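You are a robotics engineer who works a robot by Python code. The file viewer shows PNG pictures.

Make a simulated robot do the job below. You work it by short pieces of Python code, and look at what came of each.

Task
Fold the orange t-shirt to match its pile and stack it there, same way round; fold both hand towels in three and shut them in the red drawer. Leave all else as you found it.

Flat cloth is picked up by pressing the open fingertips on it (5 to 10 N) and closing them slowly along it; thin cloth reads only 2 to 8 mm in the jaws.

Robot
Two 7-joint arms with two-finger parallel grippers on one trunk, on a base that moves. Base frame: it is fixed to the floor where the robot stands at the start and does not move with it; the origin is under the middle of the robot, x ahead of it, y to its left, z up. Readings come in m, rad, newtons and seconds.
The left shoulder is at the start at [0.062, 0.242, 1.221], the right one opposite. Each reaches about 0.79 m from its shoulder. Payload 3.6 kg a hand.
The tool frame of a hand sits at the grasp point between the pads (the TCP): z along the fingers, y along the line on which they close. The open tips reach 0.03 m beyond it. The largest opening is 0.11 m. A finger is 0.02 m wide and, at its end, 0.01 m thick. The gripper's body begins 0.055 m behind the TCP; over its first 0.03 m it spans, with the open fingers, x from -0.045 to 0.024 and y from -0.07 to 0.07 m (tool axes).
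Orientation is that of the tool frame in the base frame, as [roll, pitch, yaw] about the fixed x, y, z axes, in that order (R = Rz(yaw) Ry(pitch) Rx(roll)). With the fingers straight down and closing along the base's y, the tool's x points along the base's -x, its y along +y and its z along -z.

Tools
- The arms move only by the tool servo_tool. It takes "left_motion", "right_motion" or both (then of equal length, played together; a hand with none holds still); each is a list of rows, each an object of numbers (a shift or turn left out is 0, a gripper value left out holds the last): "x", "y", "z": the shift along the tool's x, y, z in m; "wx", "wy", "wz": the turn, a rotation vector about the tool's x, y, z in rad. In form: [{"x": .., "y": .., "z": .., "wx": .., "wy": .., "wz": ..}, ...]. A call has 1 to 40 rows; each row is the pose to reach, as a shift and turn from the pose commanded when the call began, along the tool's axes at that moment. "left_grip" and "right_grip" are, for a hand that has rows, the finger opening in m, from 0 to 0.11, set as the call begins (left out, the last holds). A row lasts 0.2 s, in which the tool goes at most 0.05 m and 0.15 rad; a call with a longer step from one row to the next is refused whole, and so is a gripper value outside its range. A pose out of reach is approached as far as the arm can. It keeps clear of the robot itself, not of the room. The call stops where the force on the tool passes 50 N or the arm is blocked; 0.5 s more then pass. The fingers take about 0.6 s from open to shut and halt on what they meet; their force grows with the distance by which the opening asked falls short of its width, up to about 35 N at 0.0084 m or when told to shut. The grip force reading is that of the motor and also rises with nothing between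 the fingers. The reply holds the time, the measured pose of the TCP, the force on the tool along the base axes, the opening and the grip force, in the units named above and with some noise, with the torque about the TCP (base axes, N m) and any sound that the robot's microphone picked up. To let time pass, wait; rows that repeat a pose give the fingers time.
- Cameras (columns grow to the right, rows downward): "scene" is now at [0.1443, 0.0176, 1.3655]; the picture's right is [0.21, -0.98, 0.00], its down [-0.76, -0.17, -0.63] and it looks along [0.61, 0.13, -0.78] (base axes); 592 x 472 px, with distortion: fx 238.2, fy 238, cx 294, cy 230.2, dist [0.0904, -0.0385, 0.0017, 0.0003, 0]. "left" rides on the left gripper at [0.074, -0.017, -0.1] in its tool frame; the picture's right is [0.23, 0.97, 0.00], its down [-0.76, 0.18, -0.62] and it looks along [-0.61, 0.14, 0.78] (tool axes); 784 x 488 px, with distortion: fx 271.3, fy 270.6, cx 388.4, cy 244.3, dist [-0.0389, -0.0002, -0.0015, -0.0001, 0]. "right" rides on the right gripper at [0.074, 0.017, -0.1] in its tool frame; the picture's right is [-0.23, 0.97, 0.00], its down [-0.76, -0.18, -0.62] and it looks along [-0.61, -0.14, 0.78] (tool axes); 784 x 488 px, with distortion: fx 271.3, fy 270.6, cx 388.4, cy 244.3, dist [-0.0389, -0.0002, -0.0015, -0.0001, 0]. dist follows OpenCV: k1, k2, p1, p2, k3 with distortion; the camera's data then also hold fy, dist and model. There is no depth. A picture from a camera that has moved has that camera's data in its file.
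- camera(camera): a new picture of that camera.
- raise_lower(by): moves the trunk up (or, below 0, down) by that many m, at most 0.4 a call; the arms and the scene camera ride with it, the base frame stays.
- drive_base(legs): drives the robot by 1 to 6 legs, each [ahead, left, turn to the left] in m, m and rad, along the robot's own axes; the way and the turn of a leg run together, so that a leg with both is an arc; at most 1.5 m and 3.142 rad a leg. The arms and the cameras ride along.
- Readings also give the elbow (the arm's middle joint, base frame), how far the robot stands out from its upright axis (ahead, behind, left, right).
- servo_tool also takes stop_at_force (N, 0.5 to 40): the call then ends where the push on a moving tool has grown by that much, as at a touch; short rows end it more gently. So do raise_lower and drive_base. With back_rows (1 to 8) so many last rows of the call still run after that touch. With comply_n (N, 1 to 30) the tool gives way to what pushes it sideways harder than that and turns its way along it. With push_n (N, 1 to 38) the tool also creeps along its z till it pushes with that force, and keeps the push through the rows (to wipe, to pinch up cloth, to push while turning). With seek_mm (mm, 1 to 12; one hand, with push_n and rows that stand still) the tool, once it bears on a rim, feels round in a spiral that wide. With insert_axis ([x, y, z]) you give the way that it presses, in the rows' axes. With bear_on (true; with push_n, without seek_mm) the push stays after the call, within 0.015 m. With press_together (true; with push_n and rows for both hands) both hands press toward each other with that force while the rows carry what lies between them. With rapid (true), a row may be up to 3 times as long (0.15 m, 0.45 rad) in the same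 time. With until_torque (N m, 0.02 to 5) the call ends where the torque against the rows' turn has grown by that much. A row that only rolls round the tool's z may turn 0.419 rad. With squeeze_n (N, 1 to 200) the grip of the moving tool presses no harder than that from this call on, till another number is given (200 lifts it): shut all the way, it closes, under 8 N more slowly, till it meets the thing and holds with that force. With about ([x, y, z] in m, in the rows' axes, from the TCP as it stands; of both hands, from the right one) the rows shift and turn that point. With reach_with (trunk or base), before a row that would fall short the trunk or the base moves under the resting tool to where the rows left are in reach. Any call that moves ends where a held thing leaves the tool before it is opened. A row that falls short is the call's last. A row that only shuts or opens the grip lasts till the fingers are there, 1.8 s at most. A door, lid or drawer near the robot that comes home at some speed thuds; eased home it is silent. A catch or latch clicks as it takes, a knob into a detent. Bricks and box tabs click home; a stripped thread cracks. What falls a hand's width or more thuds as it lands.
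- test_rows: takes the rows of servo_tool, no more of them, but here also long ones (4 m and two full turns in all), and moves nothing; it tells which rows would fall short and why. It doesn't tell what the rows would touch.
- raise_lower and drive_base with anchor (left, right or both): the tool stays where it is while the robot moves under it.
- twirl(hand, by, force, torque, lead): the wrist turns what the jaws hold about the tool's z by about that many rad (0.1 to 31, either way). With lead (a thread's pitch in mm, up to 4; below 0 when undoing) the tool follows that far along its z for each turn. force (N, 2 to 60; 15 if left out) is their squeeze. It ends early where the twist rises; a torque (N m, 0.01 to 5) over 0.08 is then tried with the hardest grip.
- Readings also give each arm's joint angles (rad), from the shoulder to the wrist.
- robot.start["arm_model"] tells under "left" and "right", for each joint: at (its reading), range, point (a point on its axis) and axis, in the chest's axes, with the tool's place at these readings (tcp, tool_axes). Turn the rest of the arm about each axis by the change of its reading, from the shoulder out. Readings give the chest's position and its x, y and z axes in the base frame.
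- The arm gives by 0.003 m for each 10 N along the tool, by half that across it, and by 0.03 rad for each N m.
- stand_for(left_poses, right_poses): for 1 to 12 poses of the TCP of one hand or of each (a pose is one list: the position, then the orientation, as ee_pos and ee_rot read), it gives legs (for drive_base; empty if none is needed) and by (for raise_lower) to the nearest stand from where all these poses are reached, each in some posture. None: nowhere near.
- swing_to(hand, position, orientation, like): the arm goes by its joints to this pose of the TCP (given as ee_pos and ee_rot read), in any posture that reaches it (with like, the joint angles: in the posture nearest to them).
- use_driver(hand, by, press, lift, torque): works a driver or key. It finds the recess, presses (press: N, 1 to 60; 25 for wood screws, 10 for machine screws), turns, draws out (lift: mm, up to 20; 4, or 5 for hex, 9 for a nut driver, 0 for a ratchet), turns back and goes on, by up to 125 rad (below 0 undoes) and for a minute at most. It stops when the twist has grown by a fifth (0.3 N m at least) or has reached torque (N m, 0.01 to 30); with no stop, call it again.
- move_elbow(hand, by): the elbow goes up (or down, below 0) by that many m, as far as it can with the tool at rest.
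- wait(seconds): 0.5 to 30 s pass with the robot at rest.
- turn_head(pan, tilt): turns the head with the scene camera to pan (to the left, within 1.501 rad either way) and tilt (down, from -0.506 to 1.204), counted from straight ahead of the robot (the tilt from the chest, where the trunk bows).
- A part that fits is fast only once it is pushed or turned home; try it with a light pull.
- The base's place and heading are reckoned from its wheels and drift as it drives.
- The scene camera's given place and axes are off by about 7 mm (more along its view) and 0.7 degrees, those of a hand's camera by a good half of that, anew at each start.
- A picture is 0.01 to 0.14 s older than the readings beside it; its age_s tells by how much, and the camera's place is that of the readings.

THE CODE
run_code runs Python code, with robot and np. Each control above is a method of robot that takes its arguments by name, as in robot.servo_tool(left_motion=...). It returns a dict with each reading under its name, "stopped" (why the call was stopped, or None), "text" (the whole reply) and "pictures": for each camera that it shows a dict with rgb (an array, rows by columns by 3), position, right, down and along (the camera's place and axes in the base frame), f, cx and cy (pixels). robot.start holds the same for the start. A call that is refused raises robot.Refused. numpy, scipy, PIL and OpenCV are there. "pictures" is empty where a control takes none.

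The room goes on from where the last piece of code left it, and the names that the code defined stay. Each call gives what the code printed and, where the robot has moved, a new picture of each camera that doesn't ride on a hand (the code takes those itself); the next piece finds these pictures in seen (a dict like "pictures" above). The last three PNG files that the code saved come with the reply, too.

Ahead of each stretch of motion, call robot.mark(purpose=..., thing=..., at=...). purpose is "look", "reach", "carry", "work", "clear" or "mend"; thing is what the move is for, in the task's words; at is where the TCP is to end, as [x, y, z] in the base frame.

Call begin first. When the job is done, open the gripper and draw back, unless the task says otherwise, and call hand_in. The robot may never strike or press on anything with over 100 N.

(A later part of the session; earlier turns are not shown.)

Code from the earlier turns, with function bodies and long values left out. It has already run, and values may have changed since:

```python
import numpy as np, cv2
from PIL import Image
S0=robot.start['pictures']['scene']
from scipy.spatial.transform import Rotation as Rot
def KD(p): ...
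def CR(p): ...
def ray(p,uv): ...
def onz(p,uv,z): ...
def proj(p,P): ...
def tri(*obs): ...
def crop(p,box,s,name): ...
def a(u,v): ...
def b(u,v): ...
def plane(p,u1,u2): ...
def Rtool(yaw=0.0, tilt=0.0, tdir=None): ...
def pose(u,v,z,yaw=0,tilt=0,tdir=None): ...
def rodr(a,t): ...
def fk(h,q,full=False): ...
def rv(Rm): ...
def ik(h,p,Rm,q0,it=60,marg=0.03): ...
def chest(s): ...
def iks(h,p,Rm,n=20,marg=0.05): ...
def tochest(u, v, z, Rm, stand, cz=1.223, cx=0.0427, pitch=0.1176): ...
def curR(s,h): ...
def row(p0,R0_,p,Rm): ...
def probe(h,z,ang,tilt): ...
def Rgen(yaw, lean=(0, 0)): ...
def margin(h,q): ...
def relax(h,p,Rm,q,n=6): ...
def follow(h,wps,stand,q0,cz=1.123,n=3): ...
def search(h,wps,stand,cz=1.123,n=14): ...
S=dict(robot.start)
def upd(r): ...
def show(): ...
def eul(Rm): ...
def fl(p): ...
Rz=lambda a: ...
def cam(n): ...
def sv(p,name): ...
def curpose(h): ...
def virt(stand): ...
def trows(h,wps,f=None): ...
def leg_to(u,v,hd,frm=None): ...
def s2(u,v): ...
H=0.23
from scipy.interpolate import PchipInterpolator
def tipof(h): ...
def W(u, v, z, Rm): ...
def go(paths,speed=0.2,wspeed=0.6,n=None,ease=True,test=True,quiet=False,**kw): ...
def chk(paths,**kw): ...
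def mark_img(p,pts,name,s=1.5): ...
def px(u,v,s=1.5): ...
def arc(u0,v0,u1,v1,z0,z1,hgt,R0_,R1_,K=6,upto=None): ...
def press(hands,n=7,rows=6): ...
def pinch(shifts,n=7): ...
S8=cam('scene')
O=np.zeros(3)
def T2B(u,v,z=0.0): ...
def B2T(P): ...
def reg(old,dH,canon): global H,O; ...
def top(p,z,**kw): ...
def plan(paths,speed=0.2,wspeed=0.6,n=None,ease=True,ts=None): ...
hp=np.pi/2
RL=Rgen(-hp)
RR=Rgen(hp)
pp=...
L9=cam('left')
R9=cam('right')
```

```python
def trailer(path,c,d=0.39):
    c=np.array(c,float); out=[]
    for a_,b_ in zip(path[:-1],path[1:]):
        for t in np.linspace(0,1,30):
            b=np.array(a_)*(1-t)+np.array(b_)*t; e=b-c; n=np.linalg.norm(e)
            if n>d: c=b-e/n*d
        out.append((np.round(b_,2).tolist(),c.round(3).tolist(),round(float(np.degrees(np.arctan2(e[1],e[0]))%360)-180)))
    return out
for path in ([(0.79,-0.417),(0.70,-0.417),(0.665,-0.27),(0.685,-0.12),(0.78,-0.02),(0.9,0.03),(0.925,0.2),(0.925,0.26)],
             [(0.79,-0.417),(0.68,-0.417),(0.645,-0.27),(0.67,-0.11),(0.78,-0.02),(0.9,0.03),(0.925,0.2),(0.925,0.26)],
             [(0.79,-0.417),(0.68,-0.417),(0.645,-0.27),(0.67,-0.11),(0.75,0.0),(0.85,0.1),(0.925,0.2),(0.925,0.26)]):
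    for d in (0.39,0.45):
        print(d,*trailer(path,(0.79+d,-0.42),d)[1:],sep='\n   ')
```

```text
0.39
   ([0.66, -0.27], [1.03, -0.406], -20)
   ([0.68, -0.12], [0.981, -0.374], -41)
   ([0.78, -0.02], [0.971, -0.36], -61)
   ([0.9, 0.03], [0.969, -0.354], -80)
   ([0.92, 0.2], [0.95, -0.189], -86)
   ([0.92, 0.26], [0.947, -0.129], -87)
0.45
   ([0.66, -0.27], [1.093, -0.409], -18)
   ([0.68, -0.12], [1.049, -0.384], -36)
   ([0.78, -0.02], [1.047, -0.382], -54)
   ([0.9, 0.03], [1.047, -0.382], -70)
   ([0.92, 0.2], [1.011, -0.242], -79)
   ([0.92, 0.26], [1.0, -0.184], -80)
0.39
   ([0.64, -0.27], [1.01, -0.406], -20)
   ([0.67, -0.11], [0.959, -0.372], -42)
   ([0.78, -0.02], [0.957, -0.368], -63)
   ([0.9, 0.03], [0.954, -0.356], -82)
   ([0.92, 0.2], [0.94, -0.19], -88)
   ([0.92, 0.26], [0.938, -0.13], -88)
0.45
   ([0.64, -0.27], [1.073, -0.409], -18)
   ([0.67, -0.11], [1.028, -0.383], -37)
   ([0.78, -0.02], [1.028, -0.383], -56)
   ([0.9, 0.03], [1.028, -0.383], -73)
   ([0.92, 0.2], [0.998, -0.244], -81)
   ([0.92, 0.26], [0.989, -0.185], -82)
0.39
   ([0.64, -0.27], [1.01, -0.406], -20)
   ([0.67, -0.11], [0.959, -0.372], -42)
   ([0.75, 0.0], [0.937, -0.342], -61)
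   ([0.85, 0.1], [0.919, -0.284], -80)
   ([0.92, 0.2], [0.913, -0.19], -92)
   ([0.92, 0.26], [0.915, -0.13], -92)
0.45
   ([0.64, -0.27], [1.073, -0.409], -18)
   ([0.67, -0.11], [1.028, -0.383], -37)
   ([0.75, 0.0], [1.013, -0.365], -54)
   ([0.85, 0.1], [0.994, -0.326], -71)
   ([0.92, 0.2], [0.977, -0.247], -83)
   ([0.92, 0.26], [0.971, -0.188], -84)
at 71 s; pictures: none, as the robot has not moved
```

```python
def bar(u,v,z,ang,lean=0.0,half=0.1145,dz=0.003):
    # ang: turn of the strip (0 = collar toward +u); lean: fingertips toward the collar
    e=np.array([-np.sin(ang),np.cos(ang)]); ln=(lean*np.cos(ang),lean*np.sin(ang))
    return W(u+half*e[0],v+half*e[1],z,Rgen(-hp+ang,ln)),W(u-half*e[0],v-half*e[1],z+dz,Rgen(hp+ang,ln))
def bars(lst):
    b_=[bar(*x) for x in lst]; return {'left':[x[0] for x in b_],'right':[x[1] for x in b_]}
pp=bars([(0.745,-0.417,0.95,0,0.15),(0.70,-0.417,1.0,0,0.25)])
chk(pp,speed=0.12)
go(pp,speed=0.12)
S10=cam('scene'); top(S10,0.779,name='a.png');
```

```text
7 every row is in reach
t 73.5 stop None stand [ 0.344 -0.42 ] 0.035 chest [0.4692, -0.3011, 1.2125] pitch 0.126
  left [ 0.6925 -0.3016  1.0286] F [0.0, 0.0, -0.4] open 0.0022 34.7 q [ 1.38  0.56 -1.25  2.4   2.17 -2.44  1.04] elb [ 0.67 -0.02  1.13]
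  right [ 0.6924 -0.5318  1.0314] F [0.4, 0.4, -0.7] open 0.004 34.5 q [ 2.02  0.63 -1.86  2.45  1.91 -1.64  0.78] elb [ 0.68 -0.81  1.29]
  >> ["left joints allow a turn about the tool's z of: [4.189, -2.269]", "right joints allow a turn about the tool's z of: [2.269, -4.363]"]
  tips [ 0.6999 -0.3017  0.9995] [ 0.6997 -0.5316  1.0023]
at 74 s; pictures: scene, a.png
```

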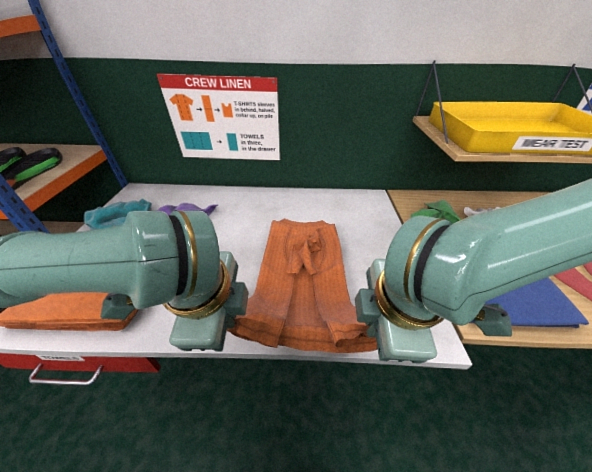

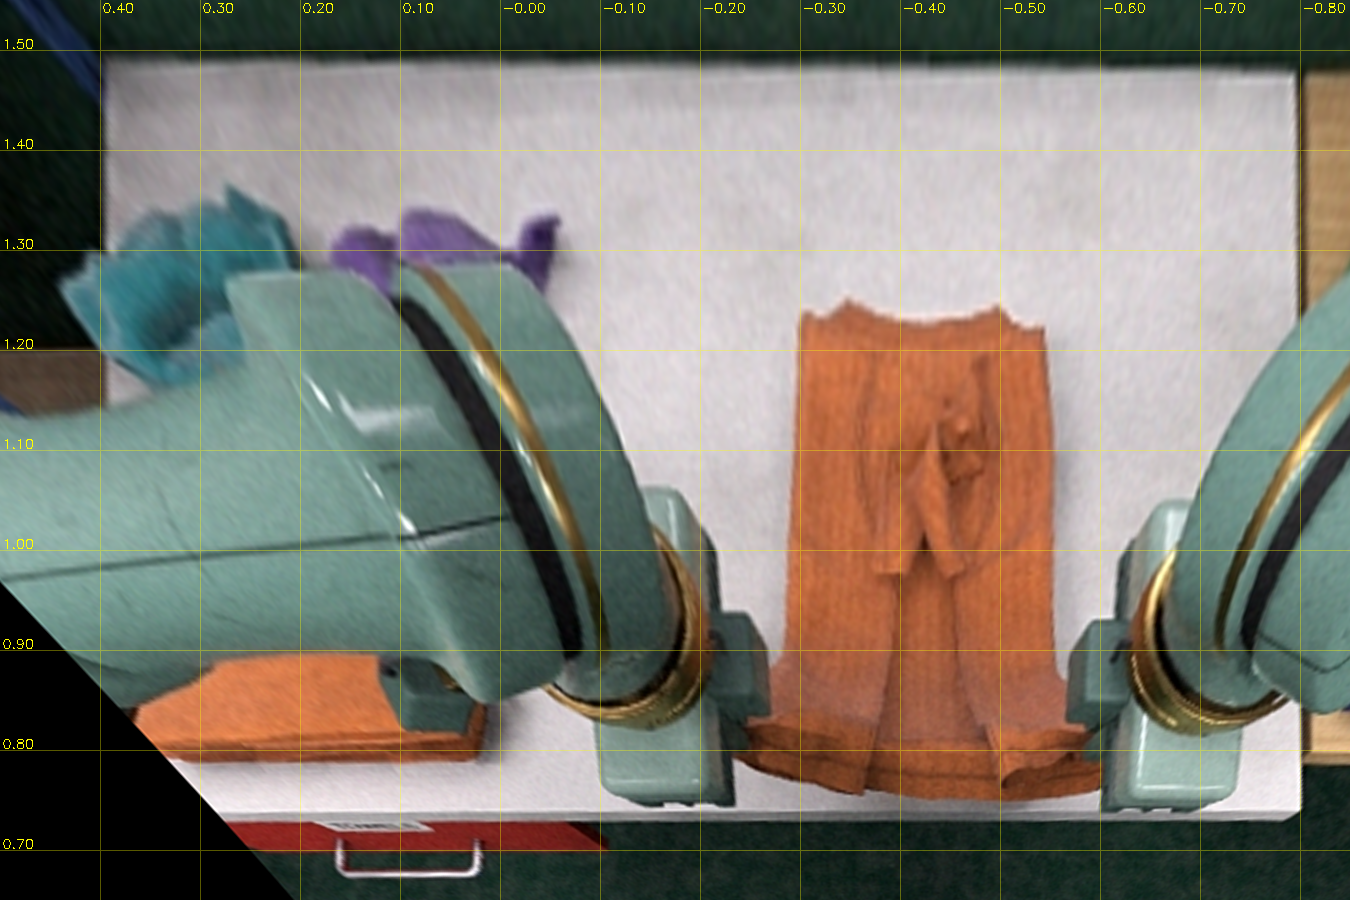

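```python
upd(robot.drive_base(legs=[leg_to(0.385,0.12,-0.72)])); show()
S11=cam('scene'); top(S11,0.779,name='a.png');
```

```text
t 78.3 stop None stand [0.4   0.143] -0.713 chest [0.4001, 0.2274, 1.2126] pitch 0.126
  left [ 0.7335 -0.0053  1.0288] F [-0.2, -0.2, -0.6] open 0.0022 35.3 q [ 1.38  0.56 -1.25  2.4   2.17 -2.44  1.05] elb [0.9  0.22 1.13]
  right [ 0.5774 -0.1743  1.0316] F [0.5, 0.1, -0.5] open 0.004 33.7 q [ 2.02  0.63 -1.87  2.46  1.91 -1.64  0.79] elb [ 0.38 -0.37  1.29]
at 78 s; pictures: scene, a.png
```

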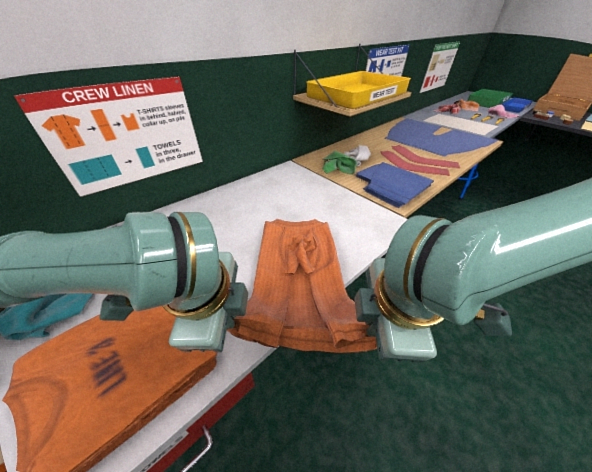

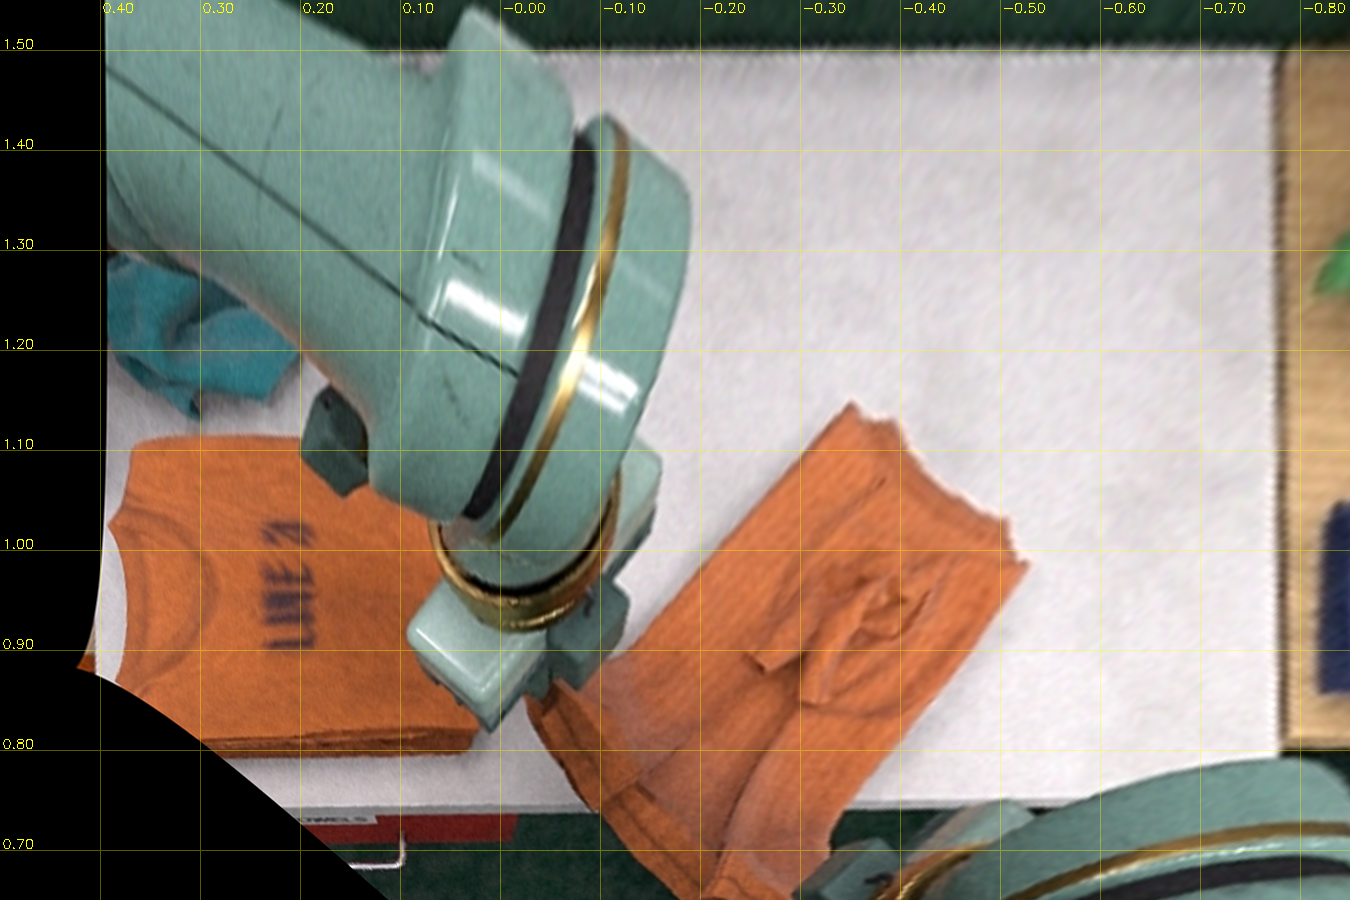

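```python
im=cv2.resize(S8['rgb'],None,fx=3,fy=3,interpolation=cv2.INTER_CUBIC)
for (u,v,c) in ((1.045,0.43,(0,255,255)),(1.045,0.47,(255,255,0)),(1.085,0.43,(255,0,255))):
    for q in proj(S8,[T2B(u,v,z) for z in np.arange(0.8,1.3,0.03)]): cv2.circle(im,(int((q[0]+.5)*3),int((q[1]+.5)*3)),2,c,-1)
Image.fromarray(im[200:1100,:700]).save('a.png')
Hs,Os=H,O.copy(); H=0.21; O=np.zeros(3)
im=cv2.resize(S0['rgb'],None,fx=3,fy=3,interpolation=cv2.INTER_CUBIC)
for (u,v,c) in ((1.04,0.46,(0,255,255)),(1.04,0.50,(255,255,0)),(1.08,0.46,(255,0,255))):
    for q in proj(S0,[T2B(u,v,z) for z in np.arange(0.0,1.3,0.04)]): cv2.circle(im,(int((q[0]+.5)*3),int((q[1]+.5)*3)),2,c,-1)
Image.fromarray(im[:850,250:850]).save('b.png')
H,O=Hs,Os
reg((0.751,-0.78),0.007,(0.738,-0.80))
top(S11,0.779,name='c.png');
```

```text
H 0.21900000000000003 O [0.0029 0.0395 0.    ]
at 78 s; pictures: a.png, b.png, c.png
```

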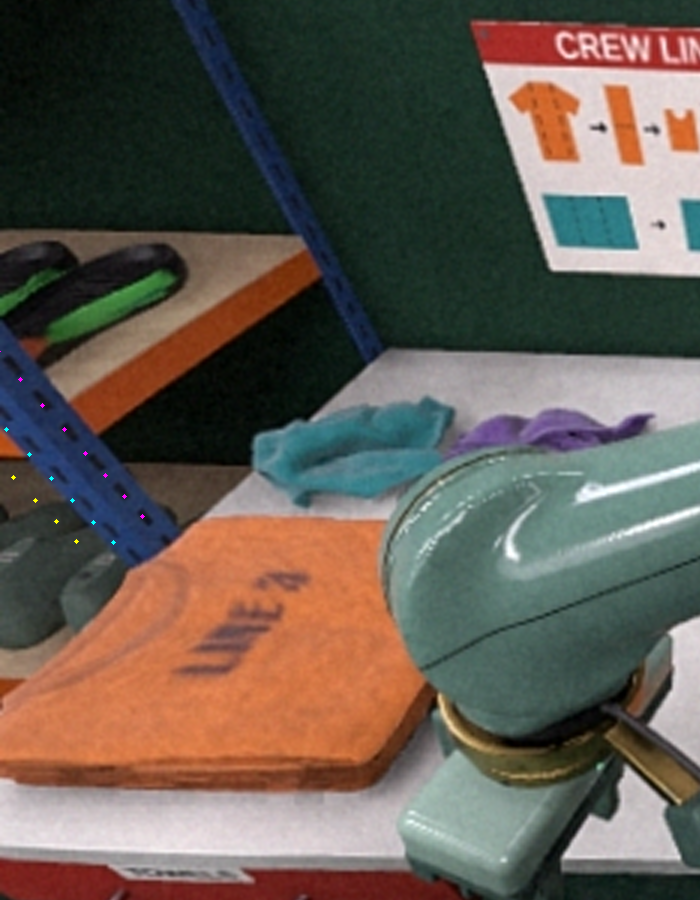

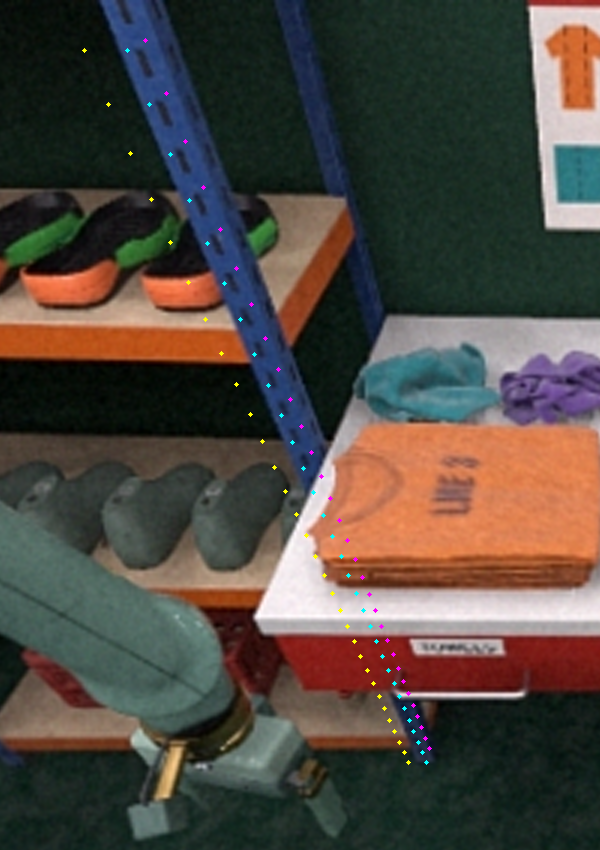

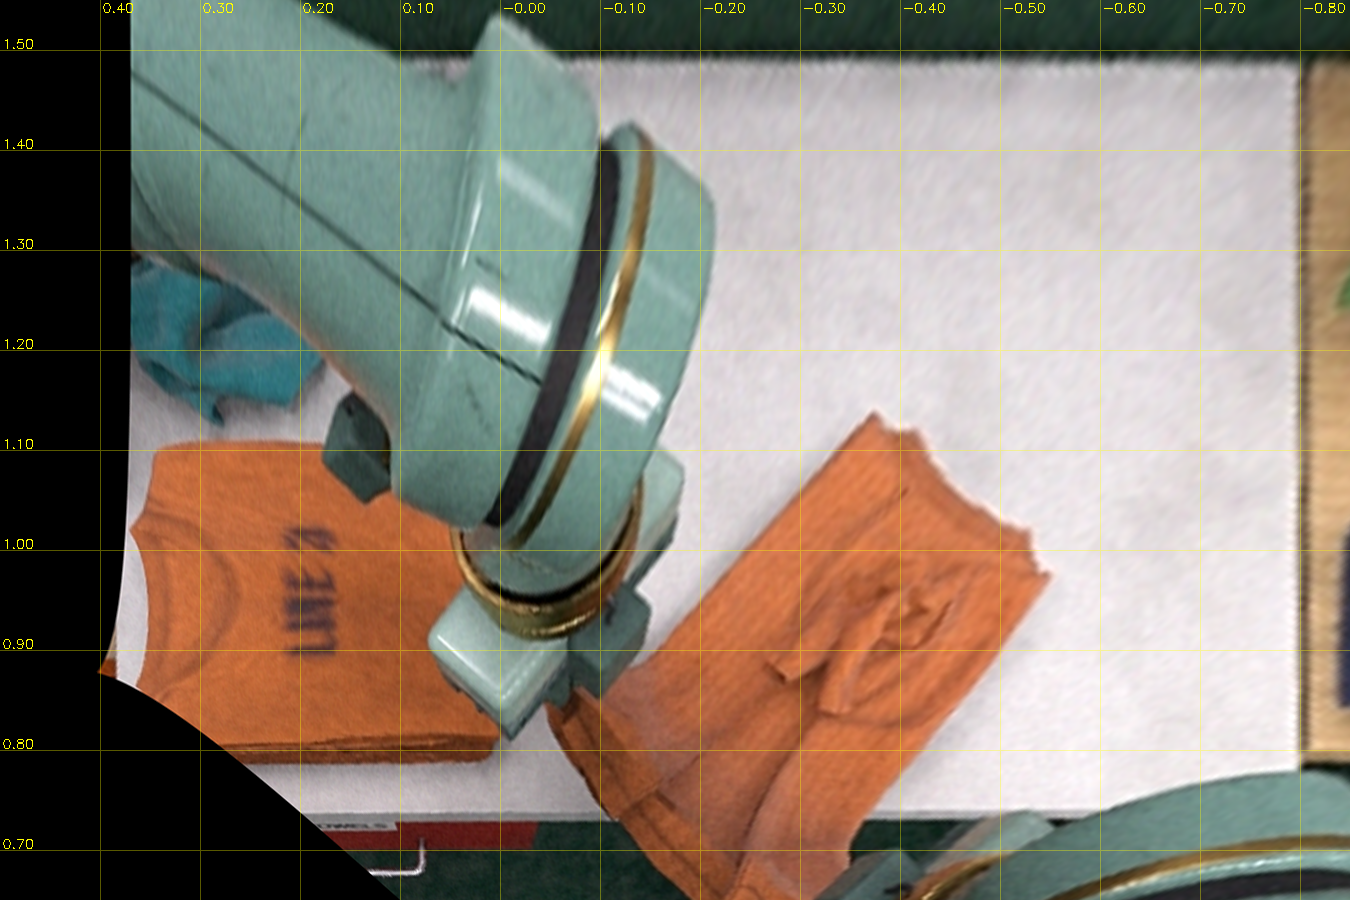

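```python
def bar(u,v,z,ang,lean=(0,0),half=0.1145,dz=0.003):
    e=np.array([-np.sin(ang),np.cos(ang)])
    return W(u+half*e[0],v+half*e[1],z,Rgen(-hp+ang,lean)),W(u-half*e[0],v-half*e[1],z+dz,Rgen(hp+ang,lean))
lst=[(0.77,-0.01,1.0,-1.1,(0.2,-0.15)),(0.875,0.06,1.0,-1.42,(0.25,-0.1)),(0.92,0.15,0.99,-hp,(0.3,-0.05)),(0.925,0.24,0.93,-hp,(0.35,0)),(0.925,0.29,0.83,-hp,(0.35,0))]
for st in [(0.41,0.33,-0.72),(0.41,0.38,-0.72),(0.41,0.42,-0.72)]:
    x,y,th=S['robot x, y, heading']; Rv=Rz(th-(H+st[2])); o=T2B(st[0],st[1])
    mm={}
    for h,w in bars(lst).items():
        p0,R0_=curpose(h); mm[h+'_motion']=[row(p0,R0_,Rv@(p-o)+np.array([x,y,0]),Rv@Rm) for p,Rm in [(p0,R0_)]+w]
    print(st,robot.test_rows(**mm)['text'])
```

```text
(0.41, 0.33, -0.72) every row is in reach
(0.41, 0.38, -0.72) every row is in reach
(0.41, 0.42, -0.72) every row is in reach
at 78 s; pictures: scene
```

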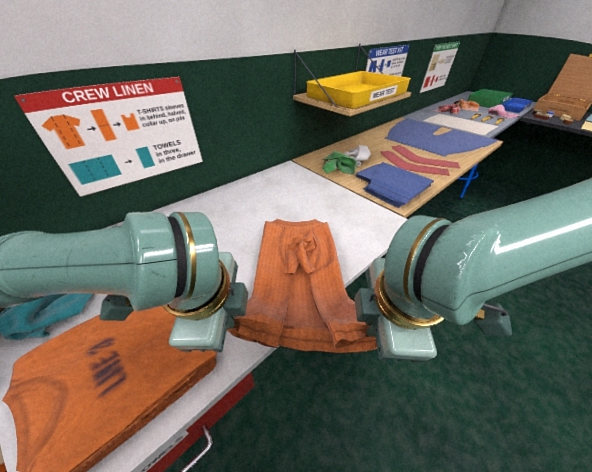

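```python
upd(robot.drive_base(legs=[leg_to(0.41,0.35,-0.72)],anchor='both')); show()
go(bars(lst[:2]+[(0.915,0.12,1.0,-hp,(0.3,-0.05))]),speed=0.12)
S12=cam('scene'); top(S12,0.779,name='a.png'); sv(cam('left'),'l.png'); sv(cam('right'),'r.png')
```

```text
t 83.4 stop None stand [0.411 0.358] -0.715 chest [0.3694, 0.4529, 1.212] pitch 0.126
  left [ 0.7303 -0.0212  1.0288] F [0.0, 0.2, -0.5] open 0.0022 34.7 q [ 1.32 -0.1  -1.11  1.46  1.79 -2.46  0.62] elb [0.8  0.26 1.11]
  right [ 0.5738 -0.1898  1.0316] F [0.6, 0.1, -0.6] open 0.004 33.7 q [ 1.9   1.11 -1.8   2.02  1.9  -1.6  -0.13] elb [ 0.25 -0.18  1.24]
t 87.1 stop None stand [0.41  0.358] -0.715 chest [0.3695, 0.4527, 1.2109] pitch 0.127
  left [1.0209 0.1218 1.0287] F [0.1, 0.1, -0.8] open 0.0022 34.7 q [ 1.24  0.39 -0.77  1.39  1.64 -2.47 -0.91] elb [0.89 0.39 1.1 ]
  right [0.7913 0.1215 1.031 ] F [0.4, -0.1, -0.9] open 0.0037 33.8 q [ 1.92  0.09 -1.79  1.75  1.88 -1.42  1.4 ] elb [ 0.54 -0.07  1.27]
  >> ["left joints allow a turn about the tool's z of: [2.094, -3.84]", "right joints allow a turn about the tool's z of: [2.443, -4.538]"]
  tips [1.0298 0.1204 1.0001] [0.8004 0.1199 1.0024]
at 88 s; pictures: scene, a.png, l.png, r.png
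```

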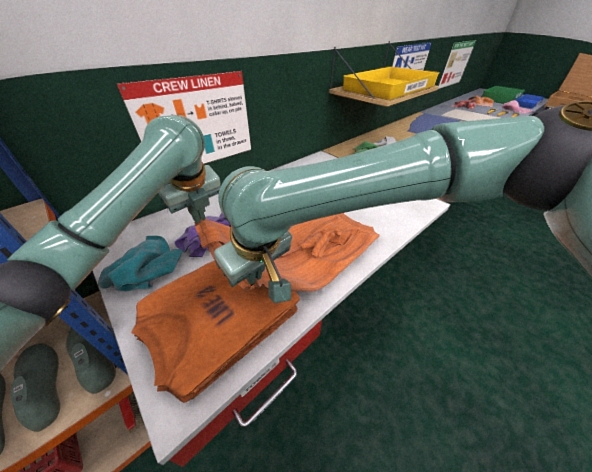

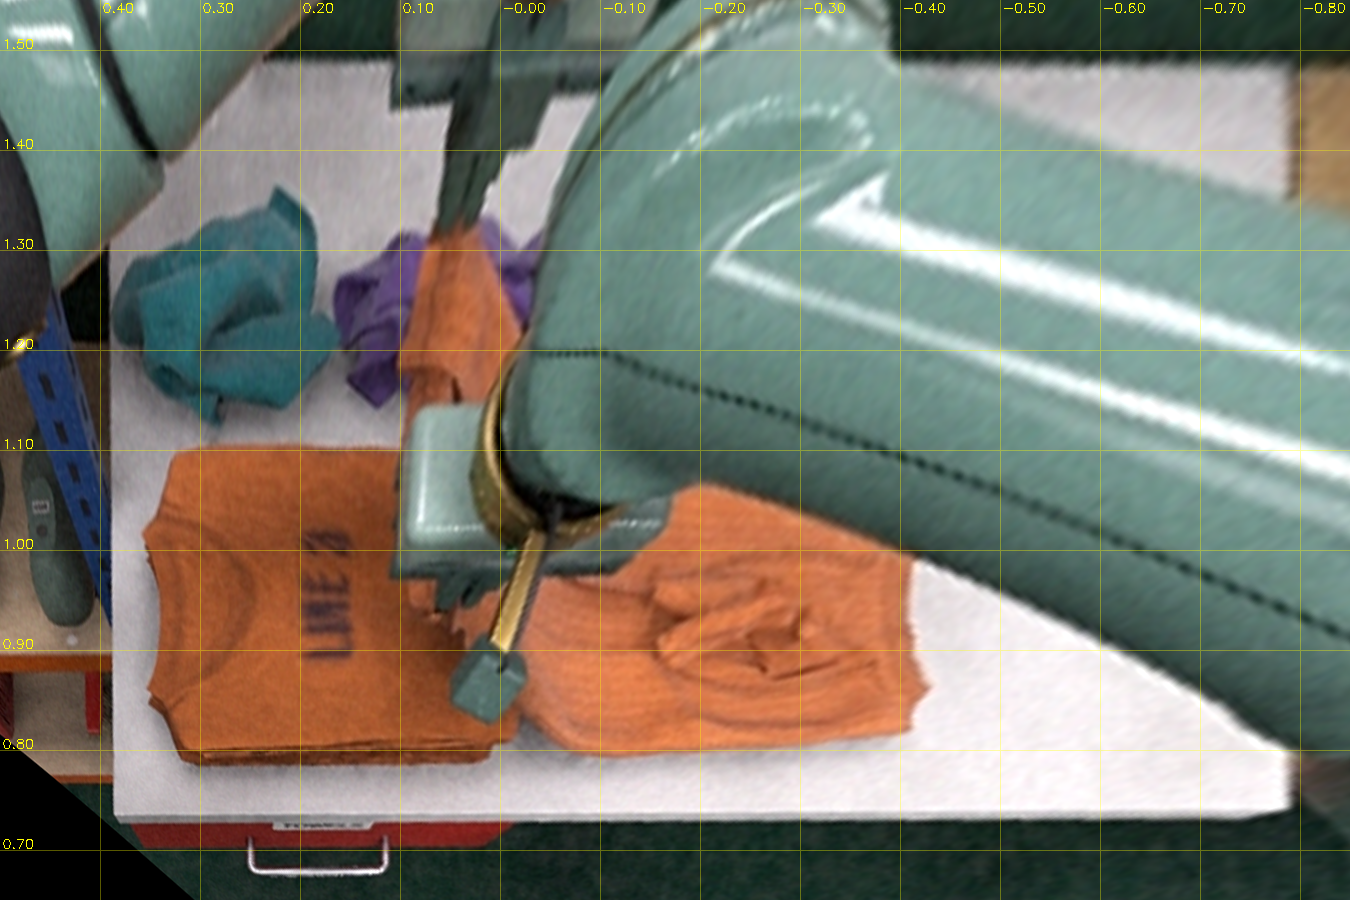

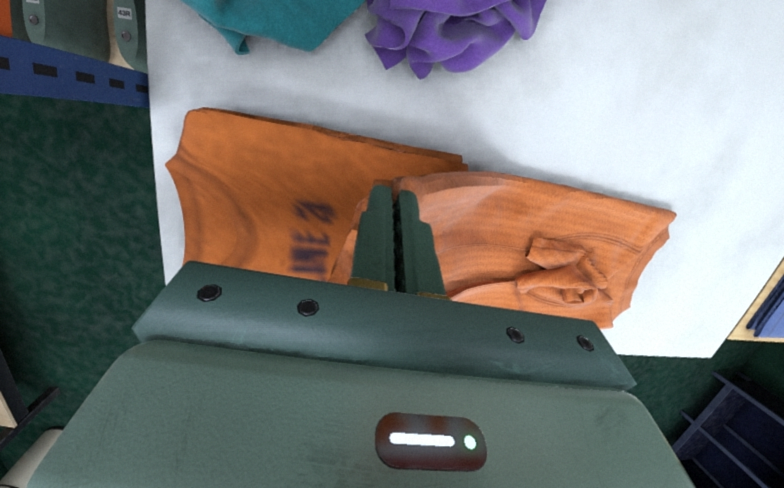

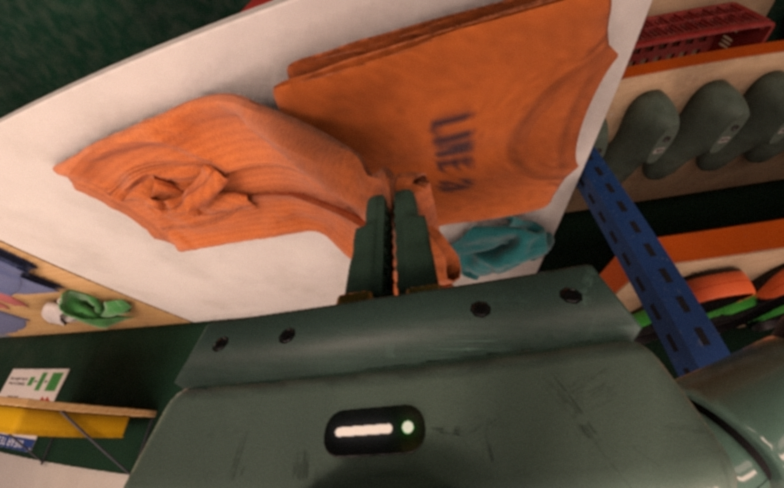

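```python
L12=cam('left');R12=cam('right')
def s12(u,v,z=0.779): return proj(S12,[T2B(u,v,z)])[0]
X,e=tri((L12,(164.5,163)),(R12,(574,169)),(S12,s12(1.017,0.358))); print('far collar tip',B2T(X),e)
X,e=tri((R12,(617,54)),(S12,s12(0.86,0.353))); print('near collar tip',B2T(X),e)
top(L12,0.826,ur=(0.7,1.2),vr=(-0.5,0.45),s=1400,grid=0.05,name='a.png'); top(R12,0.826,ur=(0.7,1.2),vr=(-0.5,0.45),s=1400,grid=0.05,name='b.png');top(S12,0.826,ur=(0.7,1.2),vr=(-0.5,0.45),s=1400,grid=0.05,name='c.png');
```

```text
far collar tip [0.9902 0.3467 0.8159] [0.0015, 0.0058, 0.0054]
near collar tip [0.8516 0.3496 0.8001] [0.0029, 0.0029]
at 88 s; pictures: a.png, b.png, c.png
```

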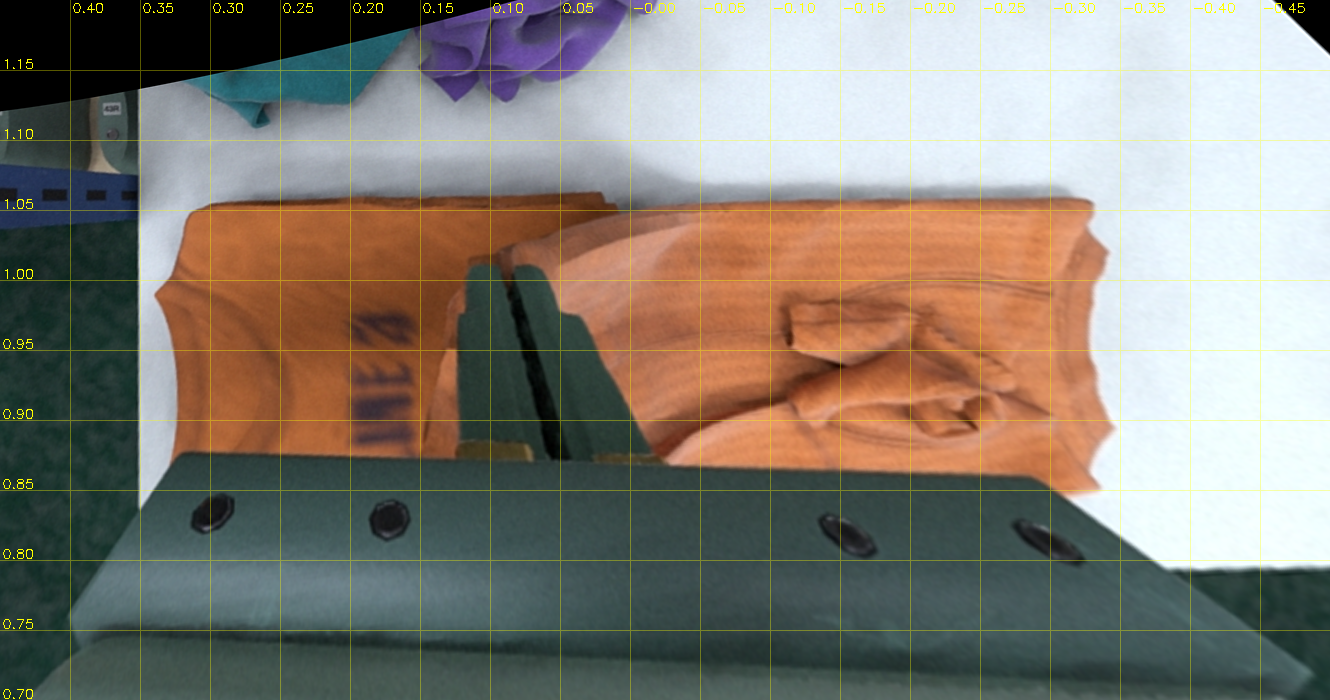

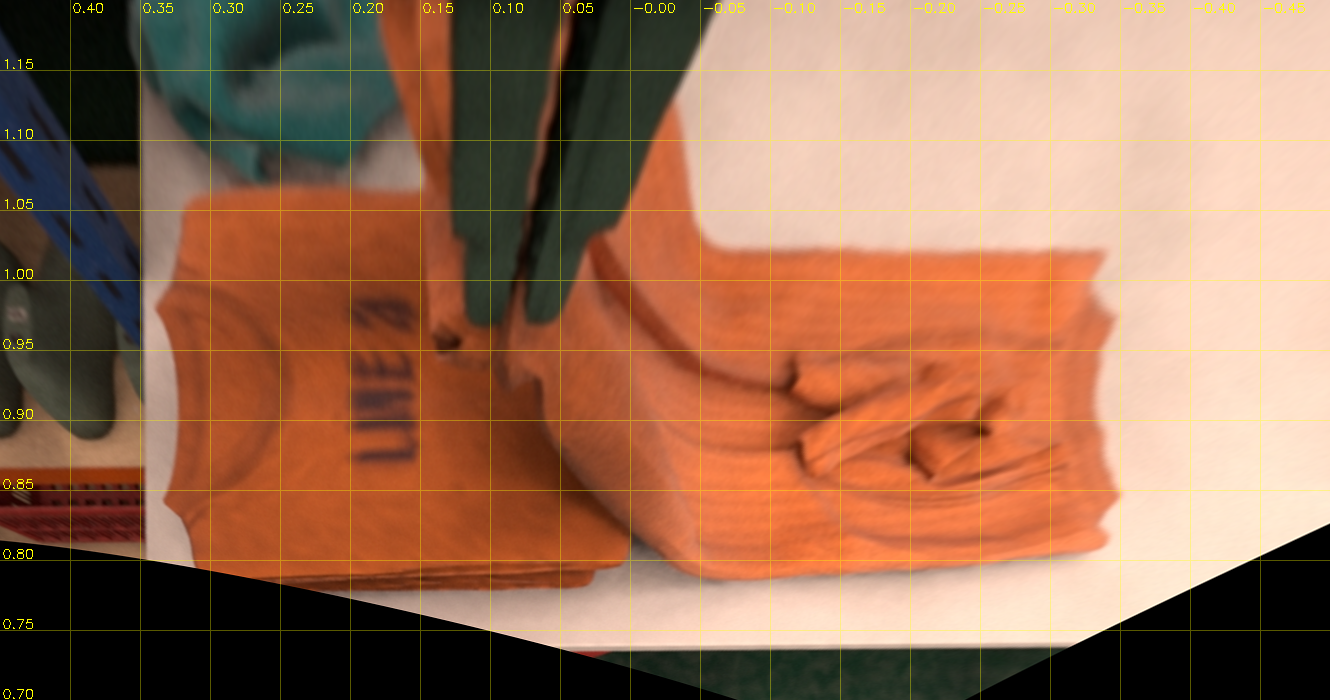

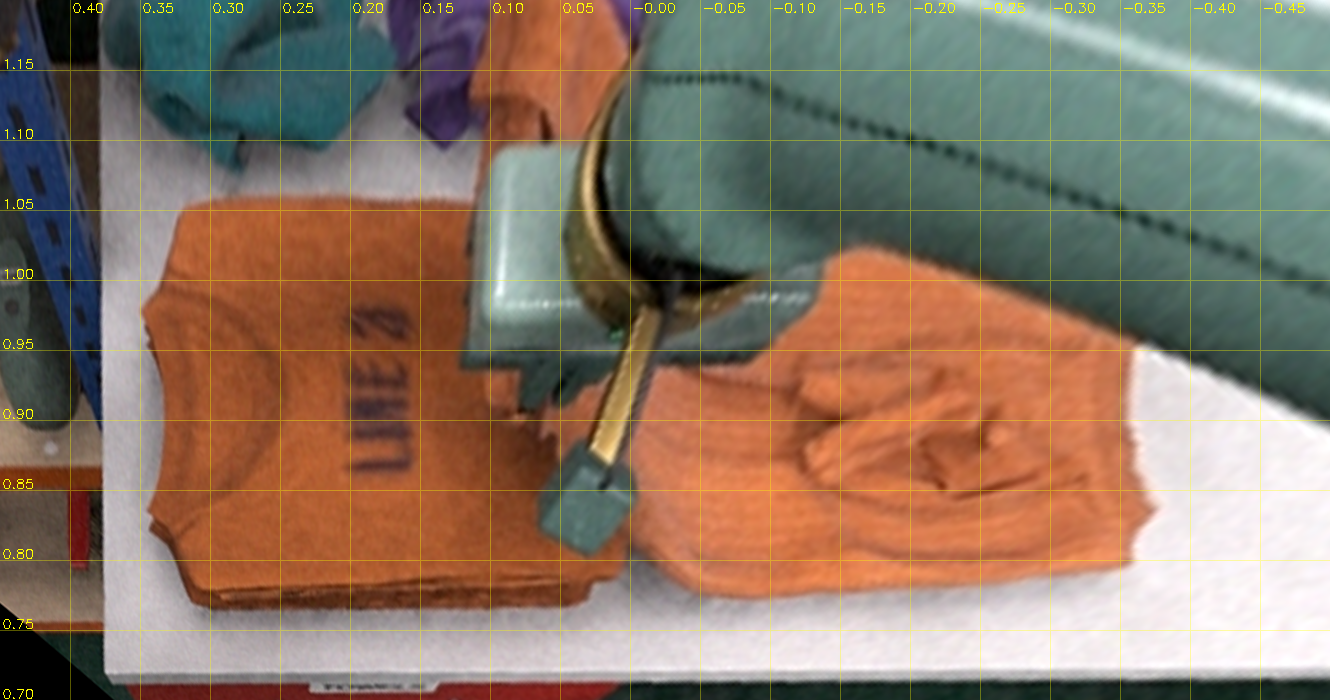

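```python
ln=(0.33,0)
pp=bars([(0.919,0.20,0.965,-hp,ln,0.116),(0.922,0.252,0.895,-hp,ln,0.117),(0.922,0.272,0.842,-hp,ln,0.118)])
go(pp,speed=0.1)
S13=cam('scene');L13=cam('left');R13=cam('right'); top(S13,0.83,ur=(0.7,1.2),vr=(-0.5,0.45),s=1400,grid=0.05,name='a.png'); sv(L13,'l.png'); sv(R13,'r.png')
```

```text
t 90.3 stop None stand [0.41  0.358] -0.715 chest [0.3691, 0.4529, 1.2121] pitch 0.126
  left [1.03   0.2714 0.8698] F [-0.2, -0.1, 0.0] open 0.0022 35.1 q [ 0.7   0.72 -0.63  1.69  1.25 -2.02 -1.23] elb [0.86 0.54 1.02]
  right [0.7931 0.2719 0.8735] F [0.9, -0.5, -0.4] open 0.0037 33.2 q [ 1.53 -0.31 -1.95  1.5   1.47 -1.33  1.65] elb [0.6  0.03 1.15]
  >> ["left joints allow a turn about the tool's z of: [1.745, -3.84]", "right joints allow a turn about the tool's z of: [1.396, -4.538]"]
  tips [1.0397 0.2714 0.8414] [0.8026 0.2719 0.8451]
at 90 s; pictures: scene, a.png, l.png, r.png
```

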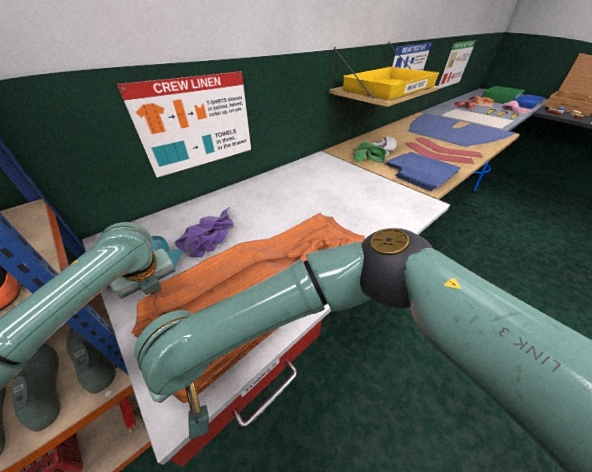

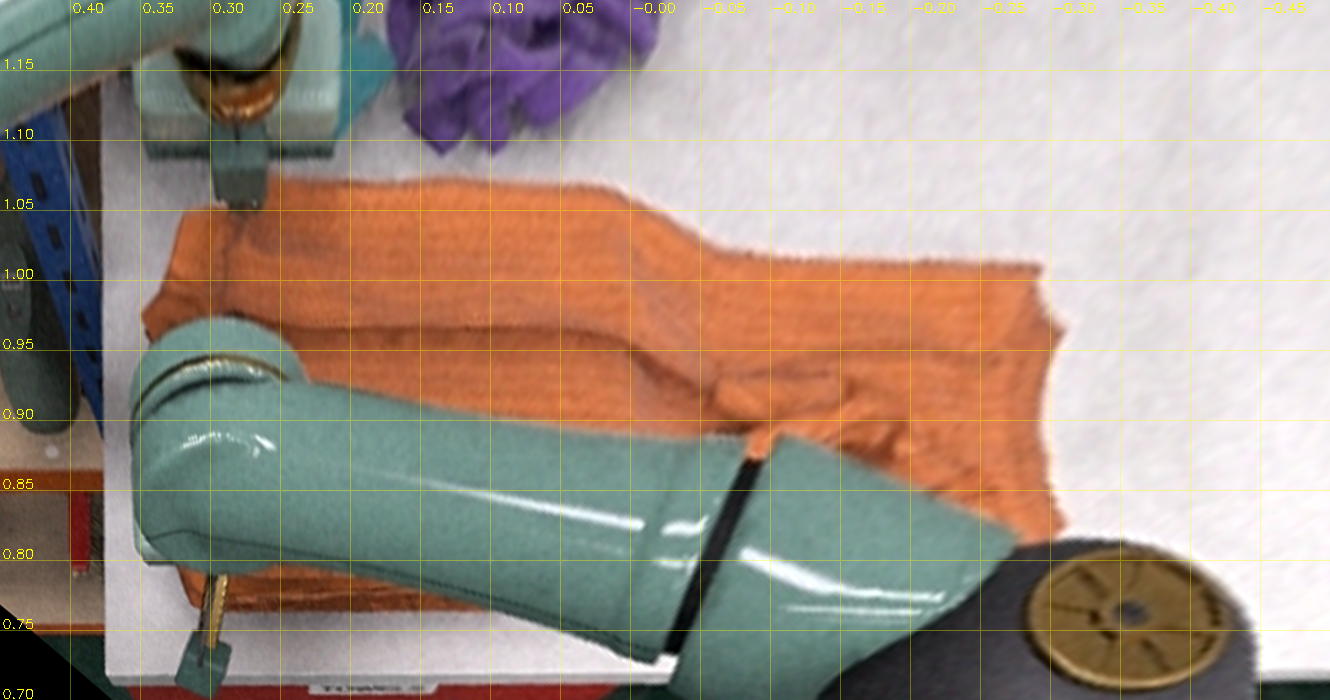

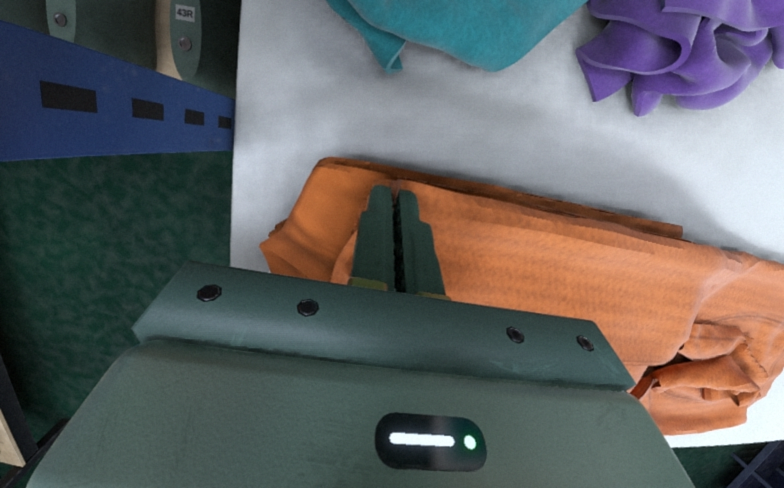

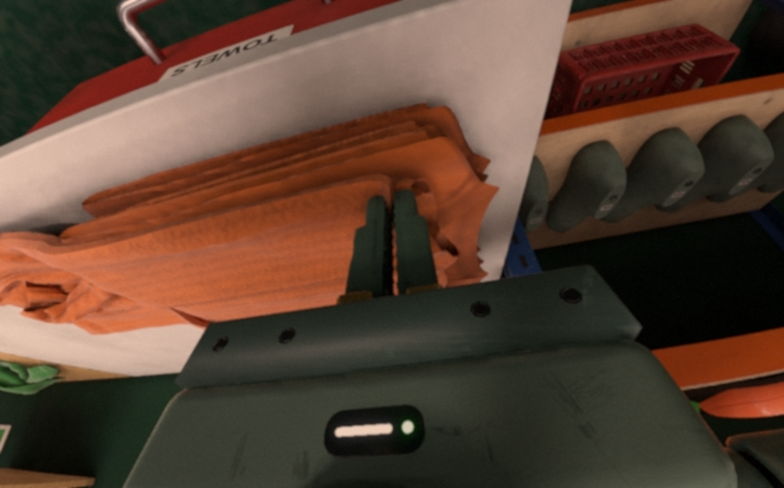

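```python
def touch(hands,n=2.5,rows=5,tries=3):
    f0={h:np.array(S[h+'_contact_force']) for h in hands}
    for k in range(tries):
        upd(robot.servo_tool(**{h+'_motion':[{'z':0}]*rows for h in hands},push_n=n))
        if all(S[h+'_contact_force'][2]-f0[h][2]>0.5*n for h in hands): break
        rows=4
    show(); print('  tips',tipof('left').round(4),tipof('right').round(4))
go(bars([(0.920,0.273,0.831,-hp,ln,0.118)]),n=1,quiet=True)
touch(('left','right'),n=3)
```

```text
t 95.2 stop None stand [0.41  0.358] -0.715 chest [0.3687, 0.4531, 1.2131] pitch 0.125
  left [1.0307 0.2723 0.8514] F [0.0, -0.3, 0.5] open 0.0022 35.1 q [ 0.67  0.71 -0.65  1.65  1.2  -1.95 -1.27] elb [0.86 0.54 1.01]
  right [0.7957 0.2728 0.8524] F [0.9, -0.8, 0.8] open 0.0037 33.4 q [ 1.45 -0.32 -1.95  1.44  1.41 -1.33  1.62] elb [0.59 0.04 1.13]
  >> ["left joints allow a turn about the tool's z of: [1.745, -3.84]", "right joints allow a turn about the tool's z of: [1.396, -4.538]"]
  tips [1.0404 0.2723 0.823 ] [0.8053 0.2728 0.824 ]
at 95 s; pictures: scene
```

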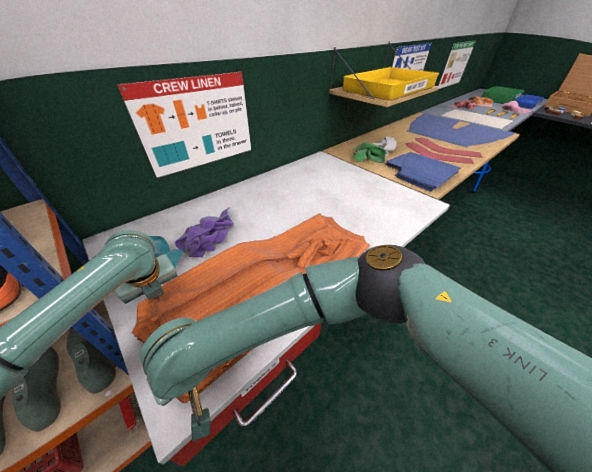

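```python
robot.mark(purpose='clear',thing='orange t-shirt',at=fl(T2B(0.92,0.25,0.95)))
go(bars([(0.923,0.292,0.823,-hp,ln,0.118,0.001)]),n=4,ease=False,left_grip=0.042,right_grip=0.042,quiet=True)
go(bars([(0.921,0.292,0.86,-hp,ln,0.118),(0.92,0.2,0.94,-hp,ln,0.118)]),speed=0.15)
S14=cam('scene');L14=cam('left');R14=cam('right'); sv(L14,'l.png'); sv(R14,'r.png')
```

```text
t 99.3 stop None stand [0.41  0.358] -0.715 chest [0.3693, 0.4533, 1.2121] pitch 0.126
  left [1.0277 0.1996 0.9681] F [-0.1, 0.3, -0.3] open 0.0422 0.0 q [ 1.02  0.59 -0.74  1.62  1.55 -2.39 -0.97] elb [0.89 0.46 1.06]
  right [0.7918 0.2003 0.9719] F [0.4, 0.3, -0.6] open 0.0418 0.0 q [ 1.62 -0.06 -1.68  1.72  1.65 -1.58  1.59] elb [ 0.57 -0.04  1.18]
  >> ["left joints allow a turn about the tool's z of: [1.92, -4.538]", "right joints allow a turn about the tool's z of: [1.396, -4.538]"]
  tips [1.0377 0.1996 0.9398] [0.8014 0.2003 0.9435]
at 99 s; pictures: scene, l.png, r.png
```

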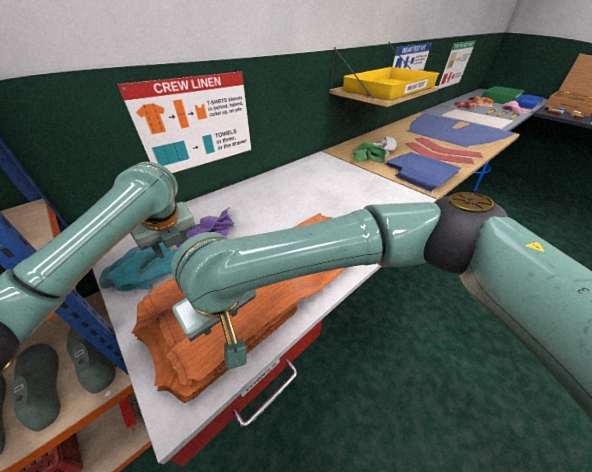

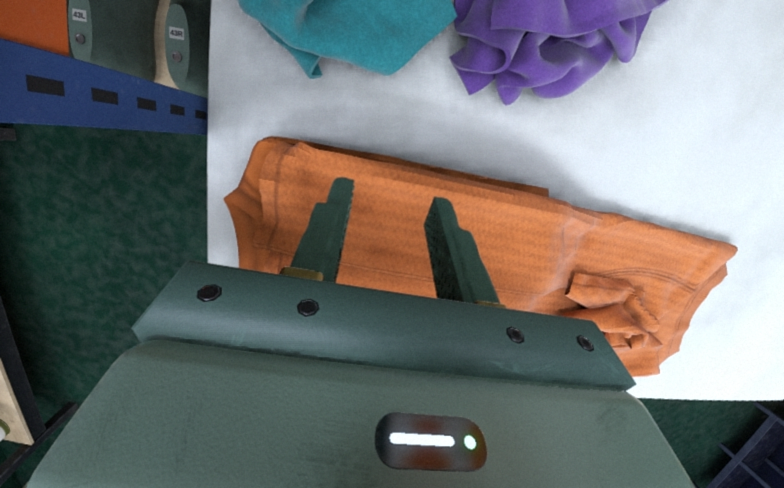

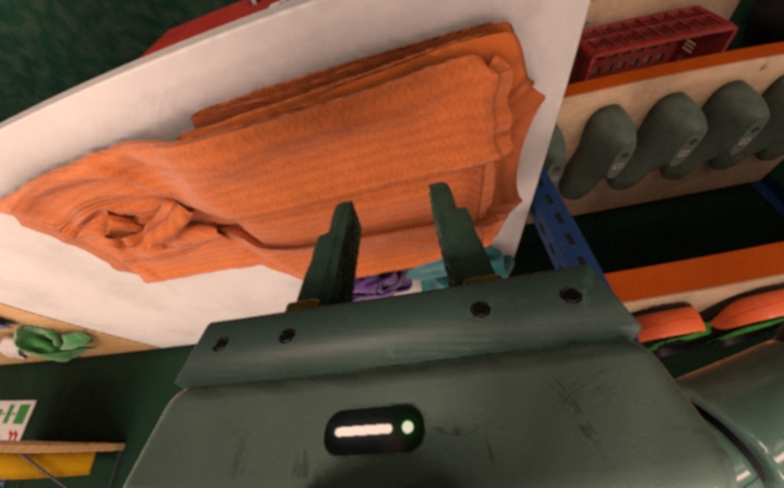

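```python
top(L14,0.83,ur=(0.7,1.2),vr=(-0.45,0.45),s=1400,grid=0.05,name='a.png'); top(R14,0.83,ur=(0.7,1.2),vr=(-0.45,0.45),s=1400,grid=0.05,name='b.png');top(L14,0.779,ur=(0.7,1.2),vr=(-0.45,0.45),s=1400,grid=0.05,name='c.png');
print(B2T(onz(L14,[(738,247),(727,273),(678,352),(659,374)],0.779)))
print(B2T(onz(R14,[(146,282)],0.779)))
```

```text
[[ 1.0487 -0.3341  0.779 ]
 [ 1.0076 -0.3435  0.779 ]
 [ 0.8594 -0.3482  0.779 ]
 [ 0.8107 -0.3397  0.779 ]]
[[ 1.0643 -0.3556  0.779 ]]
at 99 s; pictures: a.png, b.png, c.png
```

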